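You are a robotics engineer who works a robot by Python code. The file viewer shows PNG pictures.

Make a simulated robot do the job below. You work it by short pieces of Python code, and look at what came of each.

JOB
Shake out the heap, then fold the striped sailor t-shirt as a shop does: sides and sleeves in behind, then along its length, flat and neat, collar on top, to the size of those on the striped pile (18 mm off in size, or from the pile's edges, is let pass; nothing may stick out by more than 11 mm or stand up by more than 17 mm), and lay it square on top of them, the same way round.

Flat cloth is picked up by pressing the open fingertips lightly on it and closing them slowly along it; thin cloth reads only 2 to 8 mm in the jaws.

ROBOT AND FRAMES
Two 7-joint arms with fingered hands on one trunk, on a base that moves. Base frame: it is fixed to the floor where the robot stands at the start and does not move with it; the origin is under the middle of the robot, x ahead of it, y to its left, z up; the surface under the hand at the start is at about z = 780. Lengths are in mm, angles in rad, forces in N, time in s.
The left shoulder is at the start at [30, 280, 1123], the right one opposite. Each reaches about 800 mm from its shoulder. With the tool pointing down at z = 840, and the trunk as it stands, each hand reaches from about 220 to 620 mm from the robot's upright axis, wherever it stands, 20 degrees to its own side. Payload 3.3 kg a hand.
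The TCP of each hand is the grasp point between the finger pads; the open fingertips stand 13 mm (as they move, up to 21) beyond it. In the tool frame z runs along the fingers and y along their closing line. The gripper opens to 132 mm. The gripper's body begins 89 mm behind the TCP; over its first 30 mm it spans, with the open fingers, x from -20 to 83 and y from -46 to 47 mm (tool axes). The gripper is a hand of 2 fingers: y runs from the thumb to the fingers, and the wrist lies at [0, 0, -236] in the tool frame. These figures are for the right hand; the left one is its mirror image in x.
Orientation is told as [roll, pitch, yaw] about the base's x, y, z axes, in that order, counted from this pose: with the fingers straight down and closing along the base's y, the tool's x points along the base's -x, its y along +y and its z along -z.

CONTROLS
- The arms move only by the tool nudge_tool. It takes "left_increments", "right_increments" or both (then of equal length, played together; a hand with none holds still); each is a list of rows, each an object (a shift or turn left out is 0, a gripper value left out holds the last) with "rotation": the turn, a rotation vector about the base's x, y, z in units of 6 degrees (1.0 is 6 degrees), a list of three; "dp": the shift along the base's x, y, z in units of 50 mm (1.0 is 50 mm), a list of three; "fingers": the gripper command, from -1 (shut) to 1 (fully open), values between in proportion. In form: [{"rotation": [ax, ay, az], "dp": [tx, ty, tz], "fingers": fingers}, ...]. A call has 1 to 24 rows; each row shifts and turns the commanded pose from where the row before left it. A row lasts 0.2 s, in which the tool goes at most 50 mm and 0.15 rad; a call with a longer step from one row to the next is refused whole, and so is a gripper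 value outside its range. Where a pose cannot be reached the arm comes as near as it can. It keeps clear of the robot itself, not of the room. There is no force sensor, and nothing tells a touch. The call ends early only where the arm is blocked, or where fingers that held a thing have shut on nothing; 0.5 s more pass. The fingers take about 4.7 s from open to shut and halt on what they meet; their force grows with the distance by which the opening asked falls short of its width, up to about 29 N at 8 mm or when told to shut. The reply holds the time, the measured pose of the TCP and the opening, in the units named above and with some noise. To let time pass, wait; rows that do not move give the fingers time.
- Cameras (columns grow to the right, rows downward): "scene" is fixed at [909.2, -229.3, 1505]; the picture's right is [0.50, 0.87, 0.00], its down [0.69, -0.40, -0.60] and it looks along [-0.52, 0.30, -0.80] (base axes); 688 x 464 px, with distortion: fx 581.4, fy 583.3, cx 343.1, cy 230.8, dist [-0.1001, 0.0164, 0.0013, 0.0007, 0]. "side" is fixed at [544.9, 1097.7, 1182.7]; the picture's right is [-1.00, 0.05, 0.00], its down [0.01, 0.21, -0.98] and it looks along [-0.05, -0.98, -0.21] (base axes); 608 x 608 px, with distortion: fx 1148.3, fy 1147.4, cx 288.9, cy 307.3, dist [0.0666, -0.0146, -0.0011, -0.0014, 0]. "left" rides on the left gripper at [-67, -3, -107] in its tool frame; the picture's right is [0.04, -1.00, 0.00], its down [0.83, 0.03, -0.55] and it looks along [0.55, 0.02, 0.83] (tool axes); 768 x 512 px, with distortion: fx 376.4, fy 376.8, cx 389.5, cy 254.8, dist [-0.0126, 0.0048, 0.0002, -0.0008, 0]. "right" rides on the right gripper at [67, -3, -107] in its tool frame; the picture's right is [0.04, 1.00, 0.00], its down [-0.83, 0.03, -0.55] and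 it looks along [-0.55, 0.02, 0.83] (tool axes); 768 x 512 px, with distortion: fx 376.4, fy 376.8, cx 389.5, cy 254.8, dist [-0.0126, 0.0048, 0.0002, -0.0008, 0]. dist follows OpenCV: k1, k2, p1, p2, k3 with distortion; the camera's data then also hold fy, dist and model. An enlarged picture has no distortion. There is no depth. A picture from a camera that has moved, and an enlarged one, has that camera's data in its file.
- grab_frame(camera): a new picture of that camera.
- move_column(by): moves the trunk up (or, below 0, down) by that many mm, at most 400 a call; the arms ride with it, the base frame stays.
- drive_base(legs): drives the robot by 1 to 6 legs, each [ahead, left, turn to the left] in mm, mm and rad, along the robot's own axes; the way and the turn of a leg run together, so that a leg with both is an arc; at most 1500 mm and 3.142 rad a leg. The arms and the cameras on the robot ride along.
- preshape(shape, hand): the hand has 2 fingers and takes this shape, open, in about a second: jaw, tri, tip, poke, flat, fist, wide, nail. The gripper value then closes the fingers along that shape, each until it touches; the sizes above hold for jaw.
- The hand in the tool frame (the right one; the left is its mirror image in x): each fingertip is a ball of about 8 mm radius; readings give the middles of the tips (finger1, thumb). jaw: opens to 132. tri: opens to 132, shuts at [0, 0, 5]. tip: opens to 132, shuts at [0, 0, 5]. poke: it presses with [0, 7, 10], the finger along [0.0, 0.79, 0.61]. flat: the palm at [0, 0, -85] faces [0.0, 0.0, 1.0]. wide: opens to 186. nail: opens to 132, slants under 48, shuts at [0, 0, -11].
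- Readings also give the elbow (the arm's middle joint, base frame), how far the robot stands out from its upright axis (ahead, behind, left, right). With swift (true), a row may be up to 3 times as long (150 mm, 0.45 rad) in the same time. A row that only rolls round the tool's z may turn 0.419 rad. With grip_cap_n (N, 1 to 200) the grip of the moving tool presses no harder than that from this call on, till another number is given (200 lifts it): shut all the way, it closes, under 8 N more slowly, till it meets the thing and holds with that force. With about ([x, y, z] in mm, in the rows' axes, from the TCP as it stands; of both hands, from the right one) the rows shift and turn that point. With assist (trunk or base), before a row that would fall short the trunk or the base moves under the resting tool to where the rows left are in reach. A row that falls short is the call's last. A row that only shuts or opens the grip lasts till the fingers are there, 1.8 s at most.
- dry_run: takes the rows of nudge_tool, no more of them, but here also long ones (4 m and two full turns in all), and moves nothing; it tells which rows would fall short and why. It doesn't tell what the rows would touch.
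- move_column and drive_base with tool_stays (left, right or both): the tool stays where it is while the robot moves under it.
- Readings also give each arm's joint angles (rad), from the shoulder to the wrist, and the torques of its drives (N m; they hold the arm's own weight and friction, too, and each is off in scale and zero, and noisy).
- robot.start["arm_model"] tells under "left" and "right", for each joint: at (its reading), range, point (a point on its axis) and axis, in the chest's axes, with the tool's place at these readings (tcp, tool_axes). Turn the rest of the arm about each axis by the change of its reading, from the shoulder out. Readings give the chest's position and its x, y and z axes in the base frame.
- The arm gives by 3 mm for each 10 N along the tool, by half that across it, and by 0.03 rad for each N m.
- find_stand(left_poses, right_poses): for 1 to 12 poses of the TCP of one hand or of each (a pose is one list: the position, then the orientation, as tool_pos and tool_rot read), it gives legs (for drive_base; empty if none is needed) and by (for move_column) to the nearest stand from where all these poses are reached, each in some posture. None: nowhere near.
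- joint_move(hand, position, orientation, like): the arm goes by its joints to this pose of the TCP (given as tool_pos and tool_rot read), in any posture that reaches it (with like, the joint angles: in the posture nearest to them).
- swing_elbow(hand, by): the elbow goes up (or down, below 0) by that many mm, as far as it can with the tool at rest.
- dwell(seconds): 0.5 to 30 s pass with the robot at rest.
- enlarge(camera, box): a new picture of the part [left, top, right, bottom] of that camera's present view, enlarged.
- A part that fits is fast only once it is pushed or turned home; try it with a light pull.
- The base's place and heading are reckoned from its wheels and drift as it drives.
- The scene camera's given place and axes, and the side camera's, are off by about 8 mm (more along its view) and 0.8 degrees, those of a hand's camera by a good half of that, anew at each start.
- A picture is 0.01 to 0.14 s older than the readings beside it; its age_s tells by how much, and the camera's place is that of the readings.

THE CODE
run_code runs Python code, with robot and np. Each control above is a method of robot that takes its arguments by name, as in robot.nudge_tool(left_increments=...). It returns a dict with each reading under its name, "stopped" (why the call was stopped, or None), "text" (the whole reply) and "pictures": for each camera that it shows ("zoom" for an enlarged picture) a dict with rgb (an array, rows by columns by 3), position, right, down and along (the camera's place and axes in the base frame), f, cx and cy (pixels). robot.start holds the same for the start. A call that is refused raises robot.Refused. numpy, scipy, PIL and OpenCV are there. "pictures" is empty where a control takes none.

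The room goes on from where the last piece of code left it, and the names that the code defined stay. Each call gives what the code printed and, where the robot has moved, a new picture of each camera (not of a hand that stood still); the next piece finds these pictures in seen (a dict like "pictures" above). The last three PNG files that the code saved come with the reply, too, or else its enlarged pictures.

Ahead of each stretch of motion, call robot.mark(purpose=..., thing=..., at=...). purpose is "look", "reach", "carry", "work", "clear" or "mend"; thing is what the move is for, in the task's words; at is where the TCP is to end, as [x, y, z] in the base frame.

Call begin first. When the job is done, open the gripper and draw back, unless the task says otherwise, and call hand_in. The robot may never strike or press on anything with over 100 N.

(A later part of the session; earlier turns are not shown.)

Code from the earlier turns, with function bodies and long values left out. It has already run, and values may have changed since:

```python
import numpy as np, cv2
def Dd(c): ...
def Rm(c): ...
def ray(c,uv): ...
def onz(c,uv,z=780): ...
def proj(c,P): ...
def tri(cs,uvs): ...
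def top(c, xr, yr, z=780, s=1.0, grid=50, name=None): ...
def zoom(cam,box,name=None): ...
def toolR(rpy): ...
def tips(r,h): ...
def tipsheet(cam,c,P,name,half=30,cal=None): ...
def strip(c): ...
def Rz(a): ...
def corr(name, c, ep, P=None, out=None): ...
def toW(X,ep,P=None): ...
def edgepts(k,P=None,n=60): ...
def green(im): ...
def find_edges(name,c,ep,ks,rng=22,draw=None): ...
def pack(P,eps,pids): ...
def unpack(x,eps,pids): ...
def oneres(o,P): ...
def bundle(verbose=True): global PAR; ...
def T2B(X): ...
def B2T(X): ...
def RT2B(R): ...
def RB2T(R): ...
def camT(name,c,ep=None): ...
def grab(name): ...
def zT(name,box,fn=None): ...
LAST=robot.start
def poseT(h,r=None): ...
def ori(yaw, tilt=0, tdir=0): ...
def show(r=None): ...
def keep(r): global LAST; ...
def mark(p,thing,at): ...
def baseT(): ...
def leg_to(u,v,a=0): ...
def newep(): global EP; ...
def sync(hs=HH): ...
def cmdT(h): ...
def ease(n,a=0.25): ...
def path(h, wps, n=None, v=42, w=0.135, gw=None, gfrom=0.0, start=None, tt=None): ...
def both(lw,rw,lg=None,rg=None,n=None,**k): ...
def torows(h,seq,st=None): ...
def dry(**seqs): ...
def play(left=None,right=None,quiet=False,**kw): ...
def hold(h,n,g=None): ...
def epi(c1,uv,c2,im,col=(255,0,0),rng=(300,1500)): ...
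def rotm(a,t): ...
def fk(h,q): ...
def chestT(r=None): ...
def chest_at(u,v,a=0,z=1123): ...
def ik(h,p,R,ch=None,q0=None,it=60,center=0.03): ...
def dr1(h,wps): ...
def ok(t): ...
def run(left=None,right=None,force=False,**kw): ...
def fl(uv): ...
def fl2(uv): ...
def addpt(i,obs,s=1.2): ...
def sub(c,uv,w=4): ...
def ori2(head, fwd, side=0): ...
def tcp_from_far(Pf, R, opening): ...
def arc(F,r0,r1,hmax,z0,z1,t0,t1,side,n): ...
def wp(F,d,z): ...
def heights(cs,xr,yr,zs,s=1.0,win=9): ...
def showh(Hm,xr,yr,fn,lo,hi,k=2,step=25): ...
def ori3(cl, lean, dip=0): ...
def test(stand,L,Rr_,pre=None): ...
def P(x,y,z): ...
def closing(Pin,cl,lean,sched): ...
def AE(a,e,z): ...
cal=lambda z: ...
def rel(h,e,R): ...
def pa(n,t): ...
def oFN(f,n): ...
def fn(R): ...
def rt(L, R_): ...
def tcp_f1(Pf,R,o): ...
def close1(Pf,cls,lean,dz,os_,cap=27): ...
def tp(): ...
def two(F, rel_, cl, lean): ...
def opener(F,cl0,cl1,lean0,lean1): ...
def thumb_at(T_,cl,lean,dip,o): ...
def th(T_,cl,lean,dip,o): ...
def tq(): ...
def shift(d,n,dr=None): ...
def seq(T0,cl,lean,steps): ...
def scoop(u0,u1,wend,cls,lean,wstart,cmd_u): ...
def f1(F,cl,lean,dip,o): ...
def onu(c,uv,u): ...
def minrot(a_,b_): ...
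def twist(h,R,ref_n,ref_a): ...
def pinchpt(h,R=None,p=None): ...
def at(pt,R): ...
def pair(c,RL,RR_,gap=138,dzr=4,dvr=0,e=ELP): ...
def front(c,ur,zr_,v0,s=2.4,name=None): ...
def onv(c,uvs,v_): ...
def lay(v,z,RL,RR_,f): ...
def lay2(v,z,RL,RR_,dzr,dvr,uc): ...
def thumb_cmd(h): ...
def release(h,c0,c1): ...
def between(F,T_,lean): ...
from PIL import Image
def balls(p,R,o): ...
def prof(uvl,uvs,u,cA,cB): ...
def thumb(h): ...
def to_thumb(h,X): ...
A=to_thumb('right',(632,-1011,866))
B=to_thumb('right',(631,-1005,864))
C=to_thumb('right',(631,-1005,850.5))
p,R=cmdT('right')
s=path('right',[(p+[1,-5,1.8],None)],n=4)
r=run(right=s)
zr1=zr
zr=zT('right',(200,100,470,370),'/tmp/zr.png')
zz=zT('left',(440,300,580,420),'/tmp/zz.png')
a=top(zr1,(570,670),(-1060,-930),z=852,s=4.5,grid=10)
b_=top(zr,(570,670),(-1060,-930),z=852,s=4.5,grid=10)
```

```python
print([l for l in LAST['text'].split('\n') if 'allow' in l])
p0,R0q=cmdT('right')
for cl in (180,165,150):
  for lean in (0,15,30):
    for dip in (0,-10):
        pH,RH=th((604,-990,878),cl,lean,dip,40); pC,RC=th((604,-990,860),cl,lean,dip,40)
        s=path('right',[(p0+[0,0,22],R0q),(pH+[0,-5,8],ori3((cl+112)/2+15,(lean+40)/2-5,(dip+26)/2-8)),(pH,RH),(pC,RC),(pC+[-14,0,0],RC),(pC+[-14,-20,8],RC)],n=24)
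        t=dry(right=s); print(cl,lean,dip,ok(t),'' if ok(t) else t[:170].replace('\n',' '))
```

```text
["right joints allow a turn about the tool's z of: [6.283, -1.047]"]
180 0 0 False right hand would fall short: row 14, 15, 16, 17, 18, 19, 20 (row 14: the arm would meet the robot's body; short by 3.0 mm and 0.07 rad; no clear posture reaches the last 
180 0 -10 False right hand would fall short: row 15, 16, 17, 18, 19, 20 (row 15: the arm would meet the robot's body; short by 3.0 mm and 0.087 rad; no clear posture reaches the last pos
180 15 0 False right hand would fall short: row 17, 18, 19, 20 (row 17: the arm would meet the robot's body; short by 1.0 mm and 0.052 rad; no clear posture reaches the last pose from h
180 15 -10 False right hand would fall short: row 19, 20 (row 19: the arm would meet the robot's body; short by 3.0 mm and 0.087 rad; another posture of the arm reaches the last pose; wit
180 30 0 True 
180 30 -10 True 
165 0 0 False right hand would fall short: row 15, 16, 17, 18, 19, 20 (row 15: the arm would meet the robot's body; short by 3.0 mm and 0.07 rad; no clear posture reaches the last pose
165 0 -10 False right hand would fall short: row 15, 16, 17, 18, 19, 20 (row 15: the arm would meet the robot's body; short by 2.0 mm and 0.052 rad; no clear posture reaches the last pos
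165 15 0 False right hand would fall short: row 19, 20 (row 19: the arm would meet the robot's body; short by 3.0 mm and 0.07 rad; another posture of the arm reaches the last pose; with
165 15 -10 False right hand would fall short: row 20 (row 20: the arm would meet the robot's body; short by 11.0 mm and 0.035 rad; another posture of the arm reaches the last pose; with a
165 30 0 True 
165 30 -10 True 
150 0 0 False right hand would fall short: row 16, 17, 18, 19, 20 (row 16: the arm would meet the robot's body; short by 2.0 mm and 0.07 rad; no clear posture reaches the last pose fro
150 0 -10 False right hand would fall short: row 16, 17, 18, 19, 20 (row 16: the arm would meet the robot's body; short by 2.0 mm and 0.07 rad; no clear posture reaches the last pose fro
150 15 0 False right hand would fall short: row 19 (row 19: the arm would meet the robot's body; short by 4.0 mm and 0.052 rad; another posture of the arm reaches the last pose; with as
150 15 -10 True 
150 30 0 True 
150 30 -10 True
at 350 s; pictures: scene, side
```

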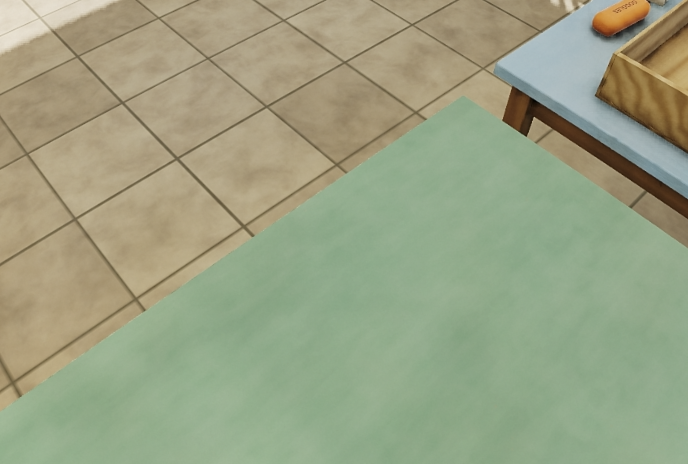

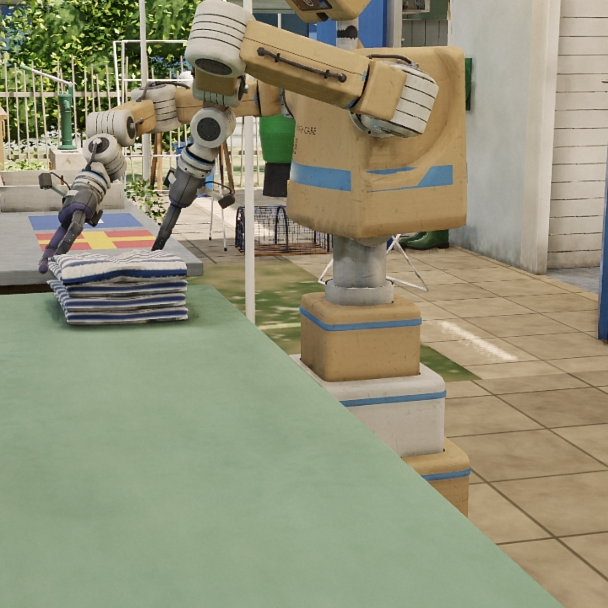

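```python
p0,R0q=cmdT('right')
pH,RH=th((604,-984,877),170,30,0,40)
s=path('right',[(p0+[0,-2,24],ori3(115,39,20)),(pH+[3,-22,10],ori3(142,35,7)),(pH,RH)],gw=41,gfrom=0.25)
for p_,R_,g in s:
    F,T_=balls(p_,R_,44); print(F.round(0),T_.round(0))
t=dry(right=s); print(t)
if ok(t) and all((balls(p_,R_,44)[0][2]>868) or (balls(p_,R_,44)[0][1]<-1055) for p_,R_,g in s):
    mark('mend','the striped sailor t-shirt: pinch the far shoulder',pH)
    r=run(right=s); tq(); print(r['right_joint torques'])
    cr_=grab('right'); zr=zT('right',(230,90,560,400),'/tmp/zr.png'); z8=zT('side',(40,240,100,290),'/tmp/z8.png')
```

```text
[  655. -1072.   836.] [  634. -1022.   860.]
[  656. -1073.   853.] [  632. -1022.   873.]
[  658. -1067.   864.] [  628. -1019.   881.]
[  659. -1055.   874.] [  622. -1010.   887.]
[  659. -1042.   880.] [  617. -1000.   891.]
[  659. -1030.   884.] [ 612. -993.  891.]
[  660. -1020.   884.] [ 609. -989.  890.]
[  660. -1011.   884.] [ 606. -986.  887.]
[  661. -1002.   882.] [ 604. -984.  883.]
[ 661. -997.  879.] [ 602. -984.  879.]
[ 661. -994.  877.] [ 602. -984.  877.]
every row is in reach
right fingertips at the last pose, as now bent (base frame): [[868.0, -827.0, 877.0], [803.0, -831.0, 878.0]]
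t 352.9 stopped None base [316.4, -978.3, 0.222] chestT [  108. -1019.  1118.]
  left [  458.3 -1042.7   867.5] rpy [ 15.5  25.2 168.7] w 37.0 [[-0.1, 26.0, 5.1], [1.1, -26.5, 5.3]] q [1.969, 0.024, -1.834, 2.025, -1.018, -0.283, 1.73] elb [ 401. -760. 1210.]
  right [ 631.4 -993.   880.4] rpy [-1.000e-01  3.020e+01 -1.001e+02] w 40.7 [[-0.1, 28.1, 4.5], [-0.7, -29.2, 4.3]] q [1.911, -0.089, -2.281, 0.93, -0.431, 0.717, -3.026] elb [  404. -1252.  1182.]
  err right [ 0.3 -1.7 -0.9]
left [[452.2, -1068.4, 869.3], [469.1, -1020.3, 856.9]]
right [[659.5, -995.8, 876.4], [602.9, -986.4, 876.4]]
[15.91, 1.92, 3.77, -3.5, 0.78, -0.01, -0.02]
at 353 s; pictures: scene, right, side, zr.png, z8.png
```

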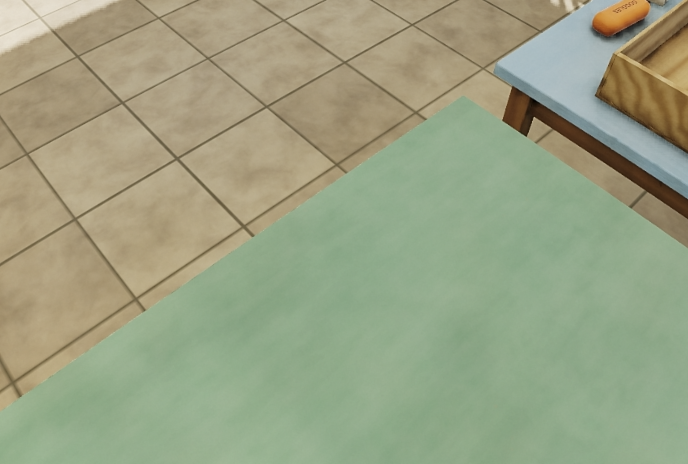

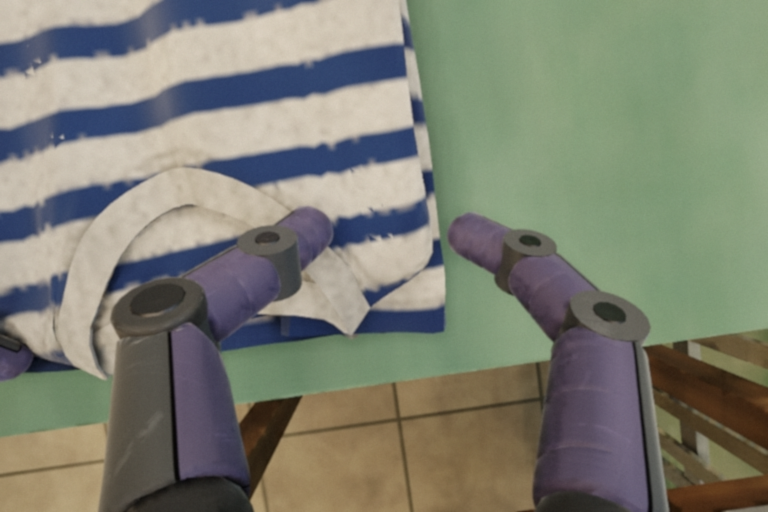

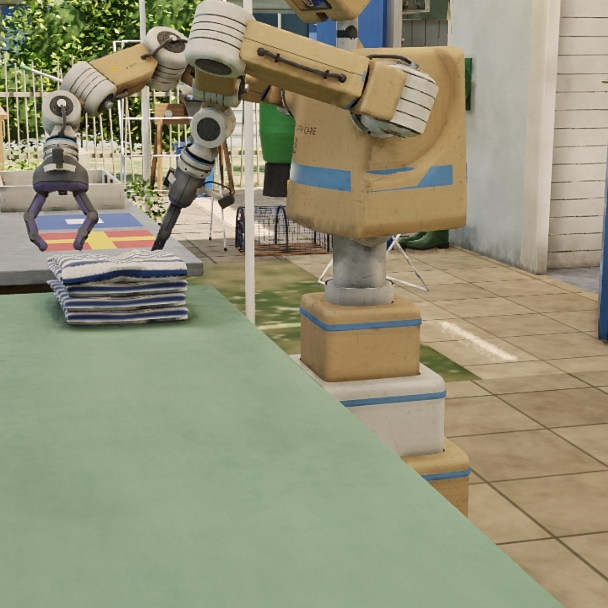

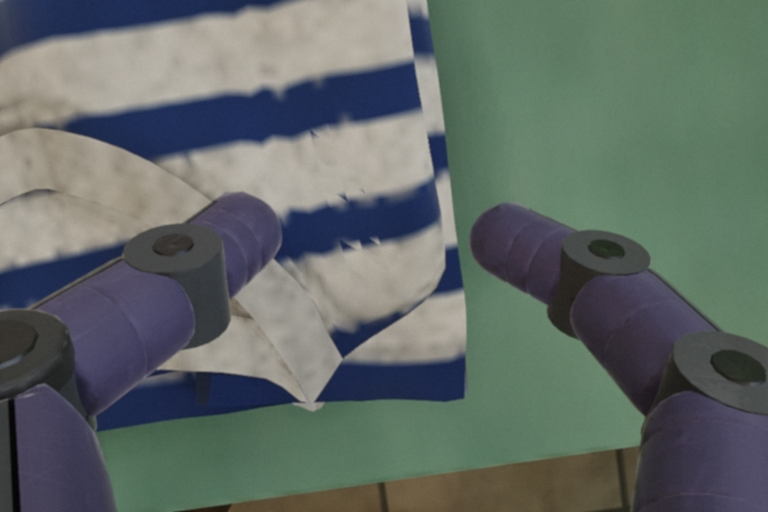

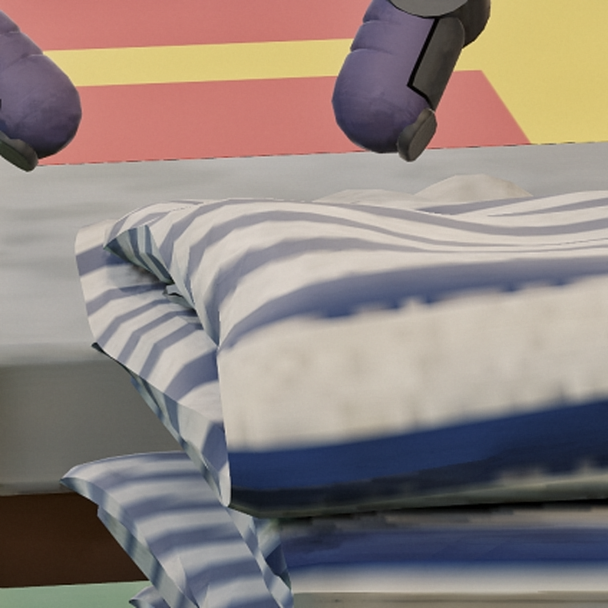

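```python
pa('tip',tri([zr,zr1],[(311,403),(342,404)]))
pa('rib base',tri([zr,zr1],[(342,358),(336,333)]))
pa('hem corner',tri([zr,zr1],[(464,398),(458,203)]))
pa('stripe edge a',tri([zr,zr1],[(433,180),(206,122)]))
pa('stripe edge b',tri([zr,zr1],[(439,221),(252,137)]))
pa('stripe2 edge',tri([zr,zr1],[(415,63),(90,87)]))
pa('mark',tri([zr,zr1],[(313,133),(110,221)]))
pa('mark2',tri([zr,zr1],[(345,243),(237,219)]))
pa('ledge a',tri([zr,zr1],[(459,246),(306,134)]));pa('ledge b',tri([zr,zr1],[(465,356),(398,180)]))
# side view: heights along the far edge
for v in (-985,-1005,-1036): print(v,onv(z8,[(104,246),(140,207),(78,228),(76,252),(92,344),(200,202)],v).round(1)[:,[0,2]].tolist())
print('balls in z8',proj(z8,np.array([B2T(t) for t in tips(LAST,'right')])).round(0).tolist())
im=top(cr_,(440,680),(-1070,-890),z=854,s=3.5,grid=20,name='/tmp/t.png')
```

```text
tip                    [  609.  -1032.    850.9] a -1080.9 e 516.8 [0.8 0.8]
rib base               [  618.6 -1022.3   846.8] a -1072.0 e 527.1 [0.4 0.4]
hem corner             [  649.  -1037.1   847.7] a -1089.5 e 556.2 [0.2 0.2]
stripe edge a          [ 646.9 -980.3  855.5] a -1032.6 e 559.0 [0.9 0.9]
stripe edge b          [ 647.5 -990.3  852.5] a -1042.7 e 558.7 [0.9 0.9]
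stripe2 edge           [ 645.1 -953.9  863.3] a -1006.2 e 559.6 [1.2 1.2]
mark                   [ 620.  -965.2  856.6] a -1015.3 e 533.5 [0.6 0.6]
mark2                  [ 627.2 -992.2  850.2] a -1042.8 e 538.4 [3. 3.]
ledge a                [ 652.3 -997.5  846.5] a -1050.2 e 562.9 [1.1 1.1]
ledge b                [  649.6 -1025.5   850.7] a -1077.9 e 557.8 [0.9 0.9]
-985 [[651.5, 853.2], [645.5, 859.4], [655.6, 856.4], [656.0, 852.5], [654.2, 837.2], [635.9, 859.8]]
-1005 [[650.3, 849.8], [644.2, 856.1], [654.3, 853.0], [654.8, 849.0], [652.9, 833.6], [634.4, 856.5]]
-1036 [[648.3, 844.5], [642.1, 850.9], [652.5, 847.8], [653.0, 843.7], [651.0, 828.0], [632.2, 851.3]]
balls in z8 [[43.0, 98.0], [399.0, 92.0]]
at 353 s; pictures: t.png
```

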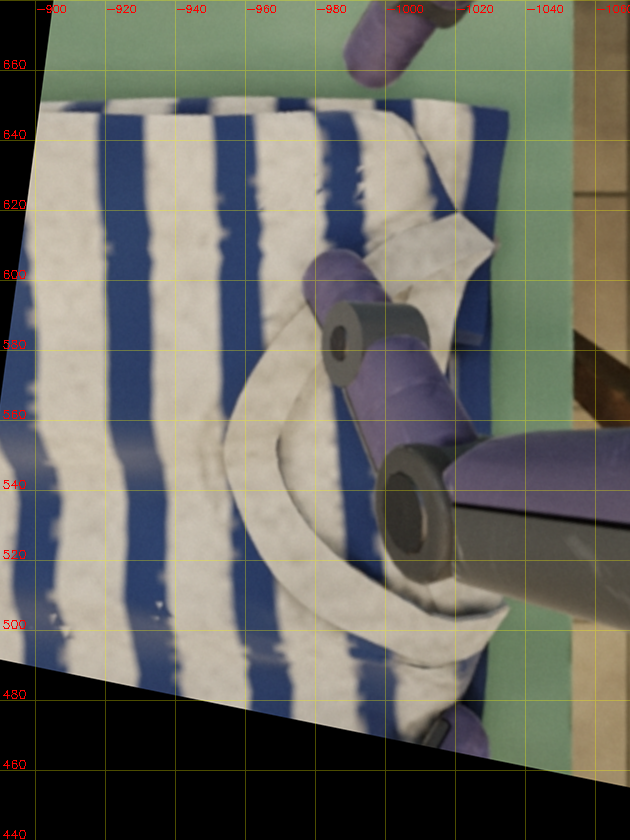

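```python
pl,Rl=cmdT('left'); pr,Rq=cmdT('right')
res={}
for cl,lean,dip in ((0,45,0),(0,30,0),(0,55,0),(10,45,0)):
    Ro=ori3(cl,lean,dip)
    hov=(np.array([528,-795,915.]),Ro)
    sl=path('left',[(pl+[0,2,25],Rl),(np.array([480,-930,955.]),ori3(45,32,-8)),hov])
    tl=path('left',[(np.array([528,-806,864.]),Ro),(np.array([580,-806,864.]),Ro)],n=4,start=hov)
    t=dry(left=sl+tl); print(cl,lean,dip,len(sl),ok(t),'' if ok(t) else t[:200])
pA,RA=f1((640,-1056,846),112,40,38,66)
sr=path('right',[(pr+[3,-30,14],ori3(150,33,10)),(pA+[0,-4,14],ori3(120,39,32)),(pA,RA)],gw=67)
for p_,R_,g in sr:
    F,T_=balls(p_,R_,60); print(F.round(0),T_.round(0))
tr=path('right',[f1((640,-1038,846),112,40,38,66),f1((555,-1056,829),112,40,38,66),f1((555,-1024,829),112,40,38,66)],n=6,start=(pA,RA))
print(dry(right=sr+tr))
```

```text
0 45 0 13 True 
0 30 0 13 True 
0 55 0 13 True 
10 45 0 11 True 
[  669. -1001.   878.] [ 595. -985.  880.]
[  670. -1011.   881.] [ 597. -990.  885.]
[  669. -1025.   884.] [ 599. -996.  893.]
[  668. -1036.   885.] [  602. -1000.   897.]
[  665. -1043.   882.] [  604. -1001.   900.]
[  661. -1048.   879.] [  605. -1001.   902.]
[  656. -1053.   876.] [  606. -1002.   904.]
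[  650. -1056.   872.] [  607. -1002.   905.]
[  646. -1058.   867.] [  610. -1002.   905.]
[  642. -1057.   861.] [  613. -1001.   903.]
[  640. -1055.   852.] [ 616. -999.  898.]
[  639. -1054.   848.] [ 617. -998.  895.]
every row is in reach
right fingertips at the last pose, as now bent (base frame): [[762.0, -872.0, 837.0], [737.0, -836.0, 872.0]]
at 353 s; pictures: scene, side
```

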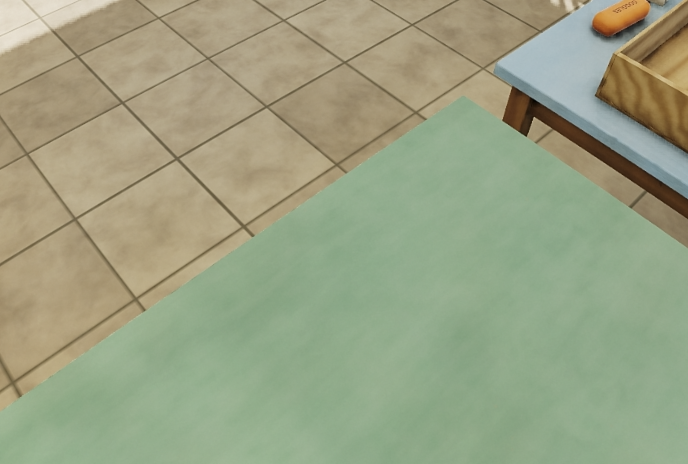

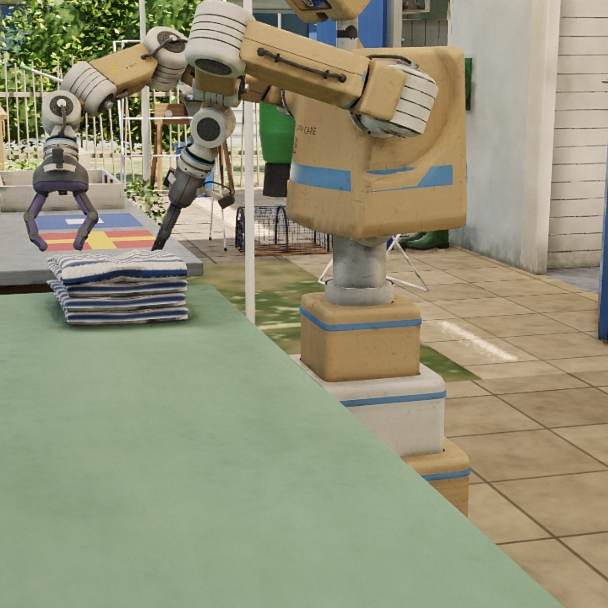

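```python
pl,Rl=cmdT('left'); Ro=ori3(0,45,0)
hov=(np.array([528,-800,908.]),Ro)
sl=path('left',[(pl+[0,1,25],Rl),(np.array([480,-930,950.]),ori3(45,32,-8)),hov],gw=84,gfrom=0.15)
for p_,R_,g in sl:
    F,T_=balls(p_,R_,g or 37); print(F.round(0),T_.round(0))
mark('work','the striped sailor t-shirt: pat its fold flat',hov[0])
r=run(left=sl); tq(); print(r['left_joint torques'])
cl_=grab('left'); cr_=grab('right'); zd=zT('side',(25,210,205,340),'/tmp/zd.png')
im=top(cr_,(440,680),(-1070,-890),z=854,s=3.5,grid=20,name='/tmp/t.png')
```

```text
[  452. -1066.   883.] [  468. -1017.   871.]
[  451. -1063.   902.] [  469. -1015.   889.]
[  441. -1063.   927.] [ 485. -976.  906.]
[  443. -1024.   944.] [ 498. -943.  925.]
[ 445. -984.  952.] [ 511. -910.  937.]
[ 448. -953.  953.] [ 522. -887.  939.]
[ 450. -925.  952.] [ 533. -869.  939.]
[ 454. -897.  949.] [ 543. -852.  938.]
[ 459. -870.  943.] [ 553. -837.  935.]
[ 465. -845.  934.] [ 562. -823.  928.]
[ 471. -823.  922.] [ 570. -812.  919.]
[ 476. -810.  911.] [ 575. -806.  910.]
[ 478. -804.  904.] [ 578. -804.  904.]
t 356.8 stopped None base [316.4, -978.3, 0.222] chestT [  108. -1017.  1118.]
  left [ 528.3 -802.1  908.4] rpy [-0.2 45.2 89.9] w 81.4 [[-0.3, 49.2, 5.3], [0.4, -51.3, 4.6]] q [1.943, 0.935, -2.014, 1.646, -0.726, 0.716, -0.586] elb [ 312. -519. 1167.]
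  right [ 631.9 -991.8  880.9] rpy [-1.000e-01  3.020e+01 -1.001e+02] w 40.7 [[-0.1, 28.1, 4.5], [-0.7, -29.2, 4.3]] q [1.913, -0.089, -2.281, 0.93, -0.431, 0.717, -3.026] elb [  404. -1252.  1183.]
  err left [ 0.3 -2.1  0.4]
left [[479.1, -805.7, 904.3], [579.6, -805.6, 905.6]]
right [[659.9, -994.6, 876.9], [603.4, -985.2, 876.9]]
[12.26, -1.4, 5.24, -0.01, 0.7, 0.15, 0.07]
at 357 s; pictures: scene, left, side, zd.png, t.png
```

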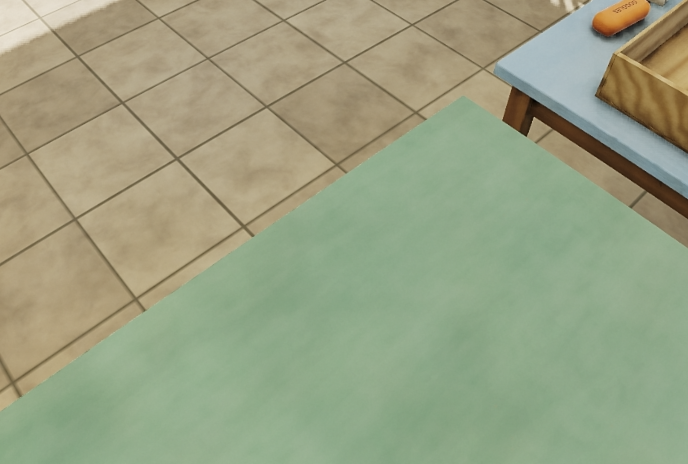

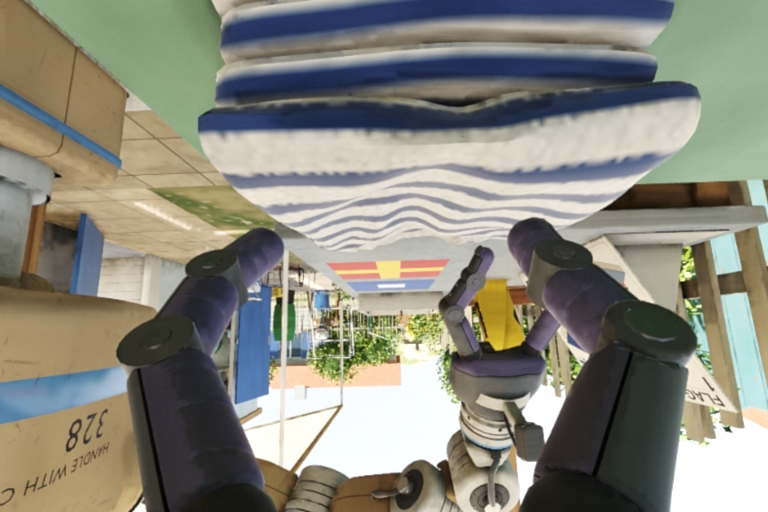

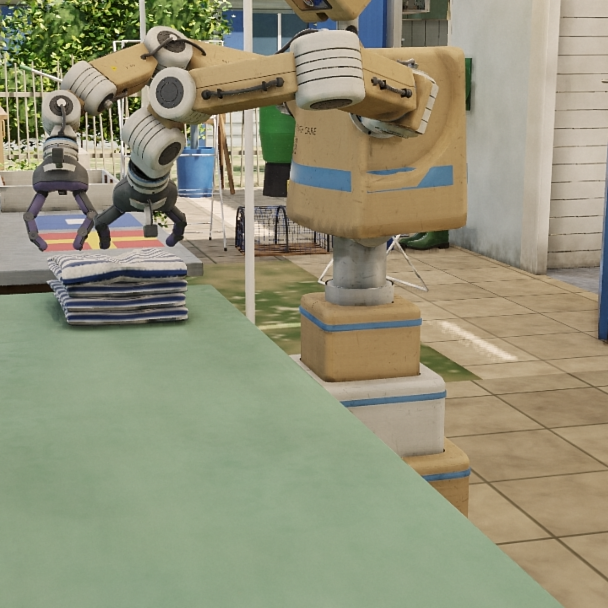

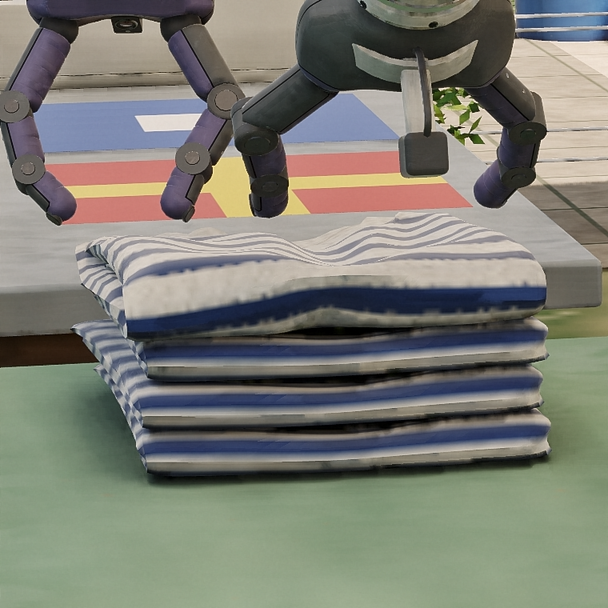

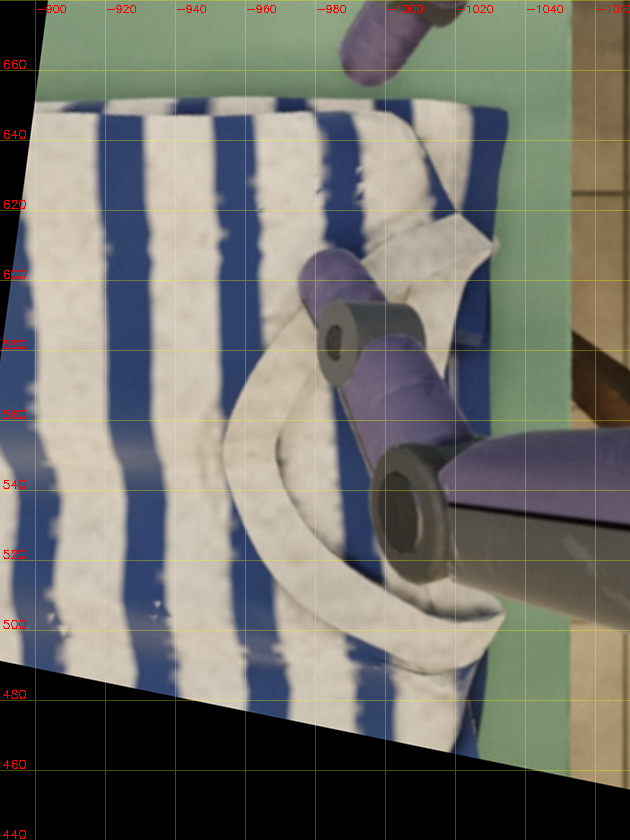

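```python
zl=zT('left',(180,0,720,300),'/tmp/zl0.png')
Image.fromarray(zl['rgb'][::-1,::-1]).save('/tmp/zl.png')
za=zT('side',(45,240,125,300),'/tmp/za.png'); zb=zT('side',(115,240,195,300),'/tmp/zb.png')
print(np.round(zl['position'],1))
```

```text
[ 527.6 -669.7  936.2]
at 357 s; pictures: zl.png, za.png, zb.png
```

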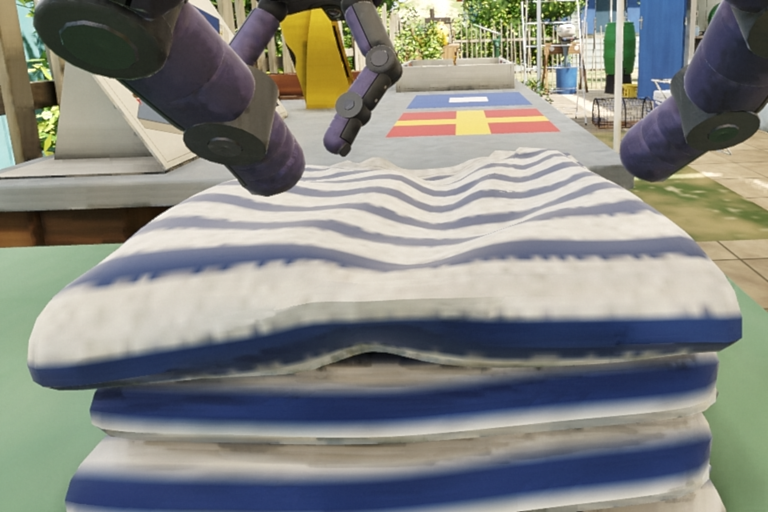

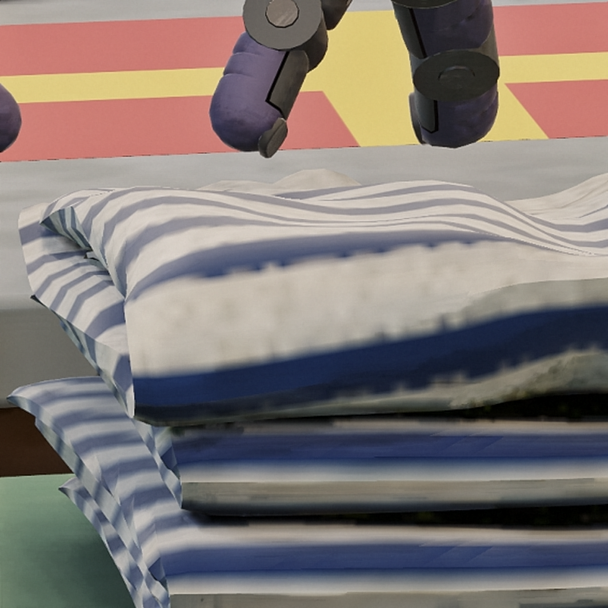

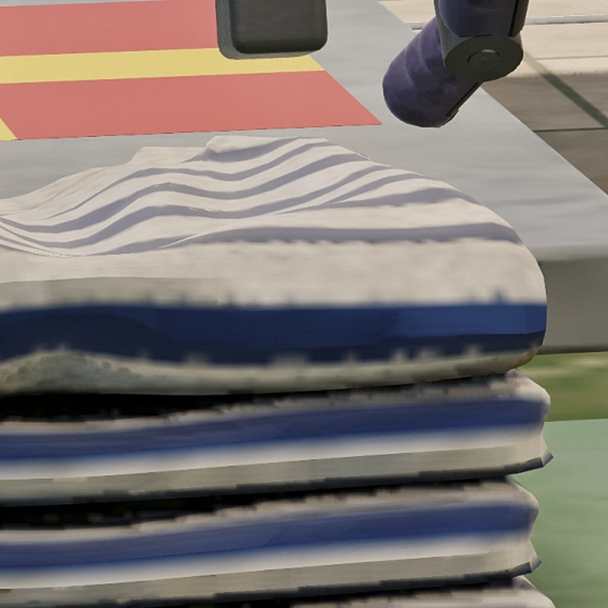

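```python
from scipy.ndimage import gaussian_filter1d
from scipy.signal import find_peaks
def stripes(c,u,vs=(-830,-862,-894,-926,-957),zr_=(850,895)):
    # for each assumed stripe v: heights at which the picture is blue
    rgb=c['rgb'].astype(np.float32); bl=(rgb[...,2]-rgb[...,0])/(rgb.sum(2)+30)
    out=[]
    for v in vs:
        z=np.arange(zr_[0],zr_[1],0.2); X=np.c_[np.full_like(z,u),np.full_like(z,v),z]
        uv=proj(c,X).astype(np.float32); s=cv2.remap(bl,uv[:,:1].copy(),uv[:,1:].copy(),cv2.INTER_LINEAR)[:,0]
        s=gaussian_filter1d(s,1.5); pk,_=find_peaks(s,prominence=0.03); out.append(z[pk].round(1).tolist())
    return out
for u in (470,490,520,550,580,610,635):
    print(u)
    c2=za if u>560 else zb
    for k,(a,b_) in enumerate(zip(stripes(zl,u),stripes(c2,u))): print('   S%d'%(k+1),a,'|',b_)
```

```text
470
   S1 [866.4, 881.2] | [868.8]
   S2 [852.2, 869.6, 889.6] | [863.2, 871.2]
   S3 [858.0, 868.8] | [857.6, 888.6]
   S4 [856.2, 865.4] | [852.0, 863.8]
   S5 [853.6, 863.8] | [860.6]
490
   S1 [866.6, 880.2, 886.8, 892.4] | [869.4, 882.2]
   S2 [852.4, 868.6, 874.4, 880.6, 887.6] | [863.2, 879.8]
   S3 [856.6, 869.2, 877.2] | [857.8, 872.8]
   S4 [858.2, 866.8] | [852.4, 860.2, 865.6]
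   S5 [857.0, 864.2, 870.4] | [854.0, 858.6, 867.4]
520
   S1 [866.8, 879.0, 887.4] | [887.6]
   S2 [852.2, 867.4, 877.6] | [870.2]
   S3 [855.8, 867.8] | [858.8, 865.2]
   S4 [857.4, 864.8] | [852.6, 859.2]
   S5 [855.8] | [852.4, 857.4, 886.8]
550
   S1 [864.0, 873.2, 881.4, 889.2] | [856.6, 874.0]
   S2 [859.8, 868.4, 877.6, 884.8] | [868.2]
   S3 [856.0, 865.4, 874.0] | []
   S4 [853.8, 863.0] | []
   S5 [852.6] | []
580
   S1 [869.2, 880.0] | [872.8]
   S2 [854.6, 867.4, 880.0] | [866.4, 888.8]
   S3 [854.2, 870.8, 879.2] | [861.6, 891.2]
   S4 [853.8, 862.2] | [855.8]
   S5 [853.6] | []
610
   S1 [867.8, 881.6, 889.4] | [871.2, 883.0]
   S2 [855.4, 868.8, 877.6, 890.6] | [864.8, 877.8]
   S3 [857.2, 865.0, 877.8] | [859.4, 887.0]
   S4 [863.6, 876.6] | [852.2, 879.4]
   S5 [853.2] | []
635
   S1 [865.6] | [868.2, 877.8]
   S2 [853.6, 870.8] | [861.8, 871.6]
   S3 [859.0, 870.2] | [855.2, 865.0]
   S4 [857.8, 874.8] | [858.6, 866.0]
   S5 [859.6] | [859.2, 886.4]
at 357 s; pictures: none, as the robot has not moved
```

```python
fl=lambda x,y:(767-x,511-y)
pa('mine far',tri([zl,za],[fl(29,368),(133,378)])); pa('mine near',tri([zl,zb],[fl(741,318),(545,304)]))
pa('sled far',tri([zl,za],[fl(92,412),(178,466)])); pa('sled near',tri([zl,zb],[fl(716,385),(546,420)]))
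pa('2nd far',tri([zl,za],[fl(66,500),(165,578)])); pa('2nd near',tri([zl,zb],[fl(711,458),(534,522)]))
pa('dent',tri([zl,zb],[fl(372,346),(45,352)]))
```

```text
mine far               [ 646.2 -801.   852.4] a -854.0 e 573.9 [0.3 0.3]
mine near              [ 456.7 -795.5  860.4] a -832.1 e 385.7 [1.4 1.4]
sled far               [ 637.6 -808.2  832.8] a -860.4 e 564.7 [0.4 0.4]
sled near              [ 455.7 -806.6  833.4] a -843.0 e 383.7 [0.4 0.4]
2nd far                [ 641.8 -798.6  812.3] a -851.3 e 569.8 [0.2 0.2]
2nd near               [ 459.1 -801.1  813.5] a -837.9 e 387.5 [0.9 0.9]
dent                   [ 556.5 -808.2  851.1] a -853.4 e 483.9 [1.8 1.8]
at 357 s; pictures: none, as the robot has not moved
```

```python
p,R=cmdT('left'); D=to_thumb('left',(581,-817,858)); U=D+[0,0,42]
s=path('left',[(D+[0,1,25],None),(D,None)],n=7)+[(D,R,None)]*2
s+=path('left',[(U,None)],n=5,start=(D,R))
mark('work','the striped sailor t-shirt: pat its fold flat',D)
r=run(left=s); tq()
za0,zb0,zl0=za,zb,zl
za=zT('side',(45,240,125,300),'/tmp/za.png'); zb=zT('side',(115,240,195,300),'/tmp/zb.png'); cl_=grab('left')
Image.fromarray(np.vstack([np.hstack([za0['rgb'][130:450],zb0['rgb'][130:450]]),np.hstack([za['rgb'][130:450],zb['rgb'][130:450]])])).save('/tmp/cmp.png')
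```

```text
t 359.9 stopped None base [316.4, -978.3, 0.222] chestT [  108. -1017.  1118.]
  left [ 529.5 -812.8  902.7] rpy [-0.3 45.2 89.9] w 81.8 [[-0.3, 49.2, 5.3], [0.4, -51.3, 4.6]] q [1.904, 0.92, -1.981, 1.651, -0.723, 0.684, -0.572] elb [ 316. -523. 1162.]
  right [ 631.9 -991.8  881. ] rpy [-1.000e-01  3.020e+01 -1.001e+02] w 40.7 [[-0.1, 28.1, 4.5], [-0.7, -29.2, 4.3]] q [1.913, -0.089, -2.281, 0.93, -0.431, 0.719, -3.026] elb [  404. -1252.  1183.]
  err left [ 0.1 -1.4  0.3]
left [[480.3, -816.4, 898.6], [580.8, -816.2, 899.9]]
right [[659.9, -994.6, 877.0], [603.4, -985.2, 877.0]]
at 360 s; pictures: scene, left, side, za.png, zb.png, cmp.png
```

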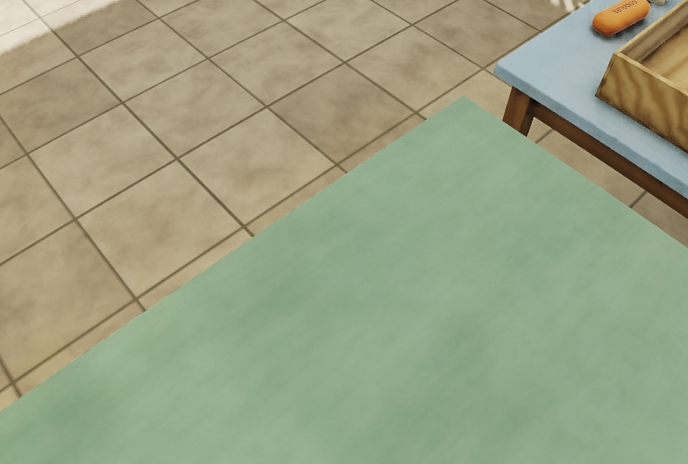

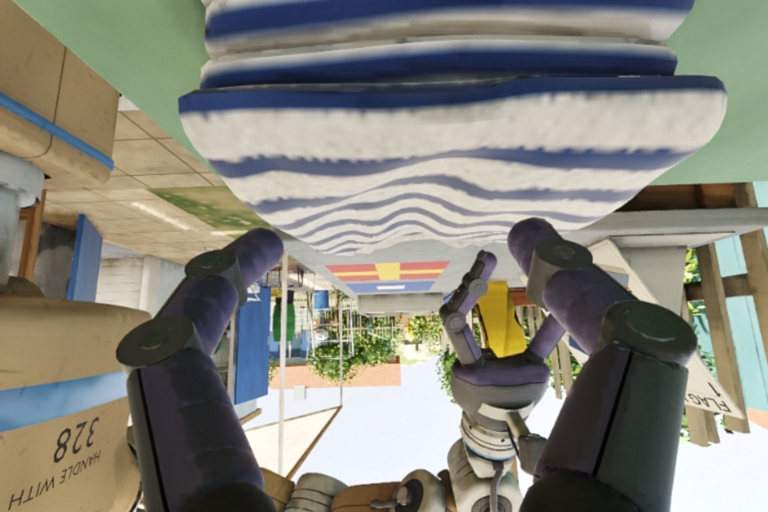

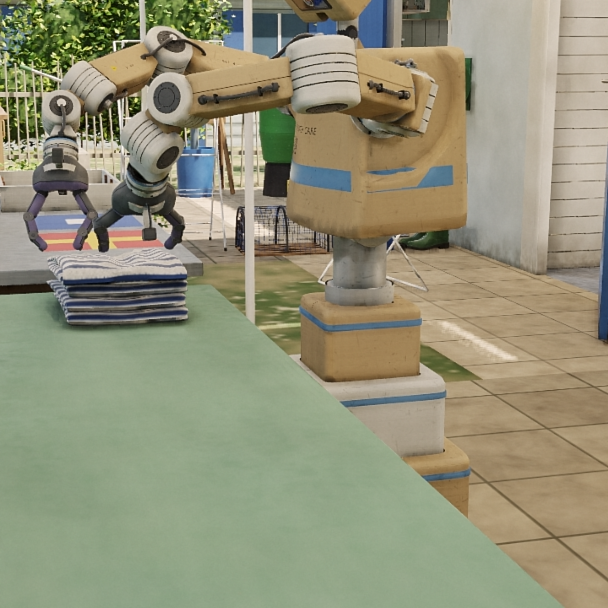

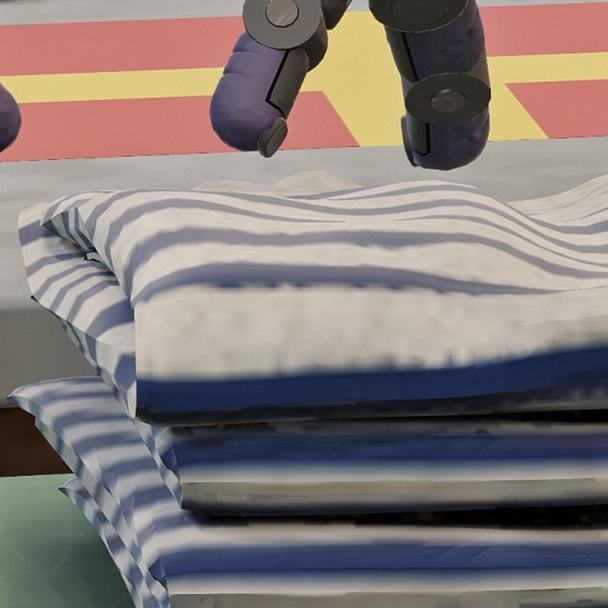

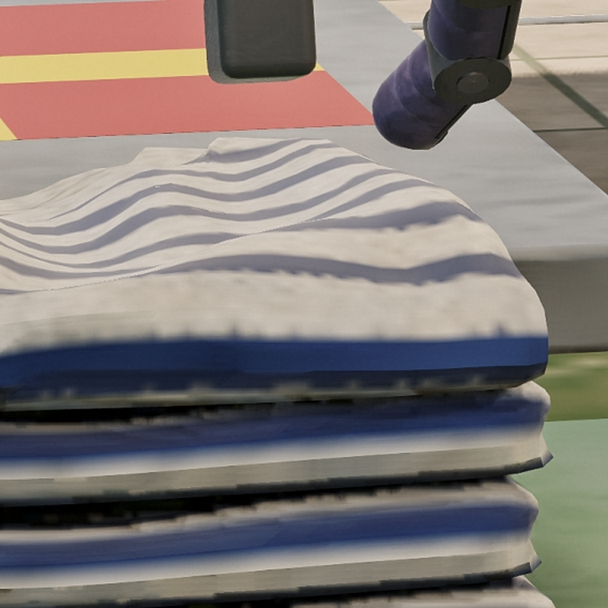

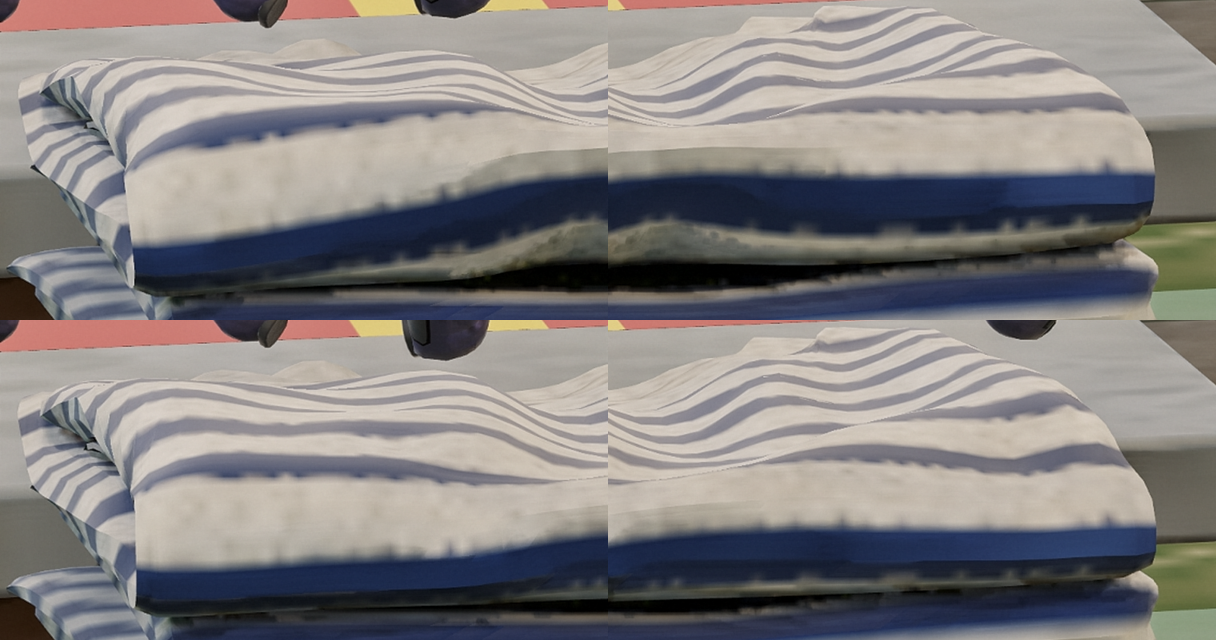

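```python
zl=zT('left',(160,0,740,300),'/tmp/zl0.png'); Image.fromarray(zl['rgb'][::-1,::-1]).save('/tmp/zl.png')
for u in (470,485,520,550,580,610,630):
    c2=za if u>560 else zb
    print(u,[ (a,b_) for a,b_ in zip(stripes(zl,u,vs=(-825,-857,-890,-924),zr_=(858,878)),stripes(c2,u,vs=(-825,-857,-890,-924),zr_=(858,878)))])
```

```text
470 [([860.0], [862.4, 874.4]), ([867.2], [867.4]), ([868.6], [861.8]), ([865.6], [862.4])]
485 [([860.4], [862.2, 872.8]), ([866.6], [867.0, 872.2]), ([863.4, 871.4], [864.6, 874.4]), ([869.0], [860.6, 867.0])]
520 [([863.0], [865.4, 871.2]), ([869.6], [859.8, 865.4]), ([869.0], [865.8]), ([865.8], [864.8])]
550 [([860.2, 870.8], [874.4]), ([868.4], [868.6]), ([865.8, 874.6], []), ([863.2], [])]
580 [([863.4], [864.6, 874.0]), ([866.6], [868.2]), ([866.2, 872.0], [862.2]), ([863.2], [863.4])]
610 [([862.8], [866.6, 875.0]), ([867.4], [861.4, 869.4]), ([866.8], [863.8]), ([], [])]
630 [([864.0], [867.8]), ([870.4], [862.0, 871.6]), ([870.2], [865.6]), ([871.6], [866.4])]
at 360 s; pictures: zl0.png, zl.png
```

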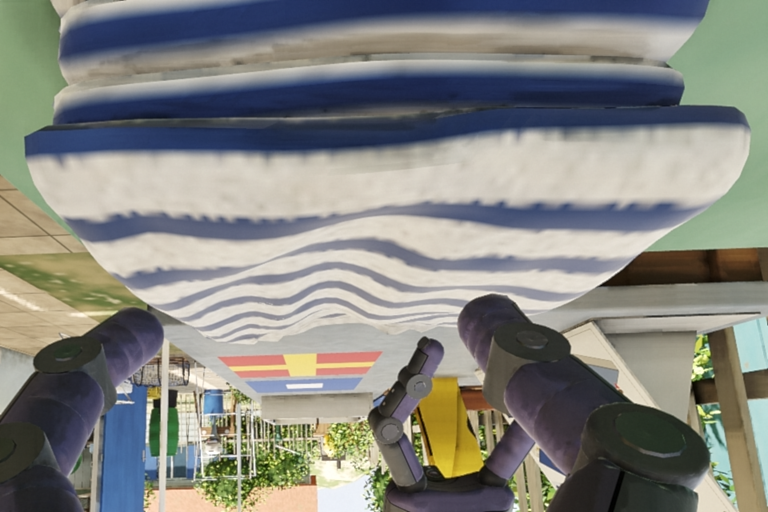

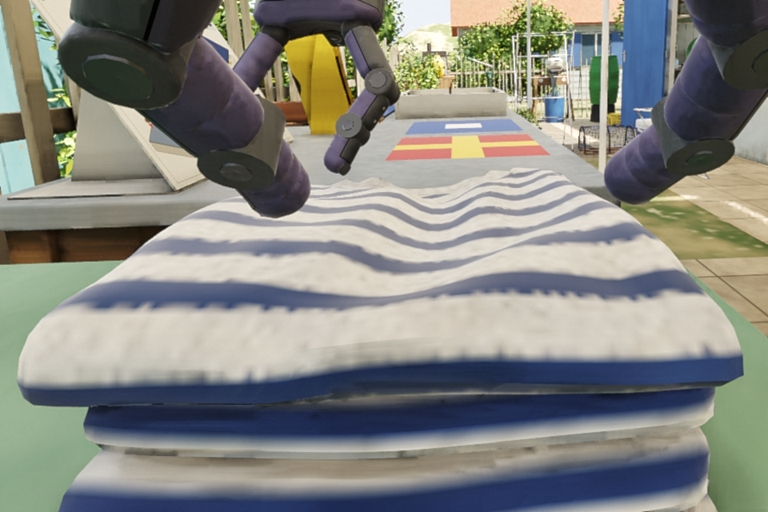

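```python
pa('mine far',tri([zl,za],[fl(18,384),(137,381)])); pa('mine near',tri([zl,zb],[fl(741,356),(547,337)]))
pa('sled far',tri([zl,za],[fl(85,425),(178,466)])); pa('sled near',tri([zl,zb],[fl(713,402),(546,420)]))
# same corners with the earlier left view from the side (u known from the side camera)
print(onu(zl,fl(18,384),646).round(1), onu(zl,fl(85,425),638).round(1))
```

```text
mine far               [ 645.8 -799.4  852.7] a -852.4 e 573.7 [0.3 0.3]
mine near              [ 456.4 -796.7  853.2] a -833.2 e 385.2 [1.3 1.3]
sled far               [ 637.9 -807.7  833.4] a -860.0 e 565.1 [0.2 0.2]
sled near              [ 456.1 -806.7  833.1] a -843.1 e 384.1 [0.1 0.1]
[ 646.  -799.5  852.9] [ 638.  -807.7  833.6]
at 360 s; pictures: none, as the robot has not moved
```

```python
p,R=cmdT('left')
D1=to_thumb('left',(626,-848,860)); D2=to_thumb('left',(583,-888,860)); E=np.array([530,-800,915.])
sl=path('left',[(D1+[-4,2,34],None),(D1,None)],n=8)+[(D1,R,None)]
sl+=path('left',[(D1+[-3,-3,30],None),(D2+[3,3,30],None),(D2,None)],n=10,start=(D1,R))+[(D2,R,None)]
n1=len(sl)
pr,Rq=cmdT('right'); pA,RA=f1((640,-1056,847),112,40,38,66)
sr=path('right',[(pr+[3,-30,14],ori3(150,33,10)),(pA+[0,-4,14],ori3(120,39,32)),(pA,RA)],n=14,gw=67)
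sr+=[sr[-1]]*(n1-len(sr))
t=dry(left=sl,right=sr); print(t)
if ok(t):
    mark('work','the striped sailor t-shirt: pat it flat',D2)
    r=run(left=sl,right=sr); tq()
    s2=path('left',[(D2+[0,3,32],None),(E,None)],n=8)
    mark('clear','the striped sailor t-shirt',E)
    r=run(left=s2); tq()
    cr_=grab('right'); cl_=grab('left'); zr=zT('right',(200,130,500,512),'/tmp/zr.png'); zd=zT('side',(25,210,205,340),'/tmp/zd.png')
```

```text
every row is in reach
left fingertips at the last pose, as now bent (base frame): [[665.0, -764.0, 859.0], [764.0, -741.0, 859.0]]
right fingertips at the last pose, as now bent (base frame): [[853.0, -884.0, 855.0], [827.0, -847.0, 890.0]]
t 364.4 stopped None base [316.4, -978.3, 0.222] chestT [  107. -1018.  1118.]
  left [ 532.2 -885.4  863.5] rpy [-0.6 45.3 89.8] w 83.6 [[-0.3, 49.2, 5.3], [0.4, -51.3, 4.6]] q [1.761, 0.768, -1.939, 1.672, -0.593, 0.504, -0.464] elb [ 351. -556. 1139.]
  right [  625.7 -1030.6   874.9] rpy [-45.6  30.5 174.9] w 66.2 [[-0.5, 42.0, 4.5], [0.0, -42.3, 5.2]] q [1.649, 0.459, -1.862, 1.613, -0.368, -0.096, -2.175] elb [  395. -1404.  1117.]
  err left [ 0.6 -2.2  1. ]
  err right [-0.1 -1.2 -0.4]
left [[483.0, -889.1, 859.2], [583.5, -888.8, 860.9]]
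right [[639.7, -1058.2, 846.1], [615.3, -996.2, 897.8]]
t 366.4 stopped None base [316.4, -978.3, 0.222] chestT [  108. -1018.  1118.]
  left [ 530.  -801.7  914.7] rpy [-0.3 45.3 89.9] w 84.0 [[-0.3, 49.2, 5.3], [-0.2, -50.0, 5.0]] q [1.929, 0.939, -1.965, 1.632, -0.773, 0.723, -0.602] elb [ 312. -519. 1166.]
  right [  625.8 -1030.2   874.8] rpy [-45.6  30.5 174.9] w 66.2 [[-0.5, 42.0, 4.5], [0.0, -42.3, 5.2]] q [1.649, 0.459, -1.862, 1.613, -0.368, -0.096, -2.175] elb [  395. -1404.  1117.]
  err left [-0.  -1.7 -0.3]
left [[480.8, -805.3, 910.6], [580.0, -805.0, 911.2]]
right [[639.8, -1057.8, 846.0], [615.4, -995.9, 897.7]]
at 366 s; pictures: scene, right, left, side, zr.png, zd.png
```

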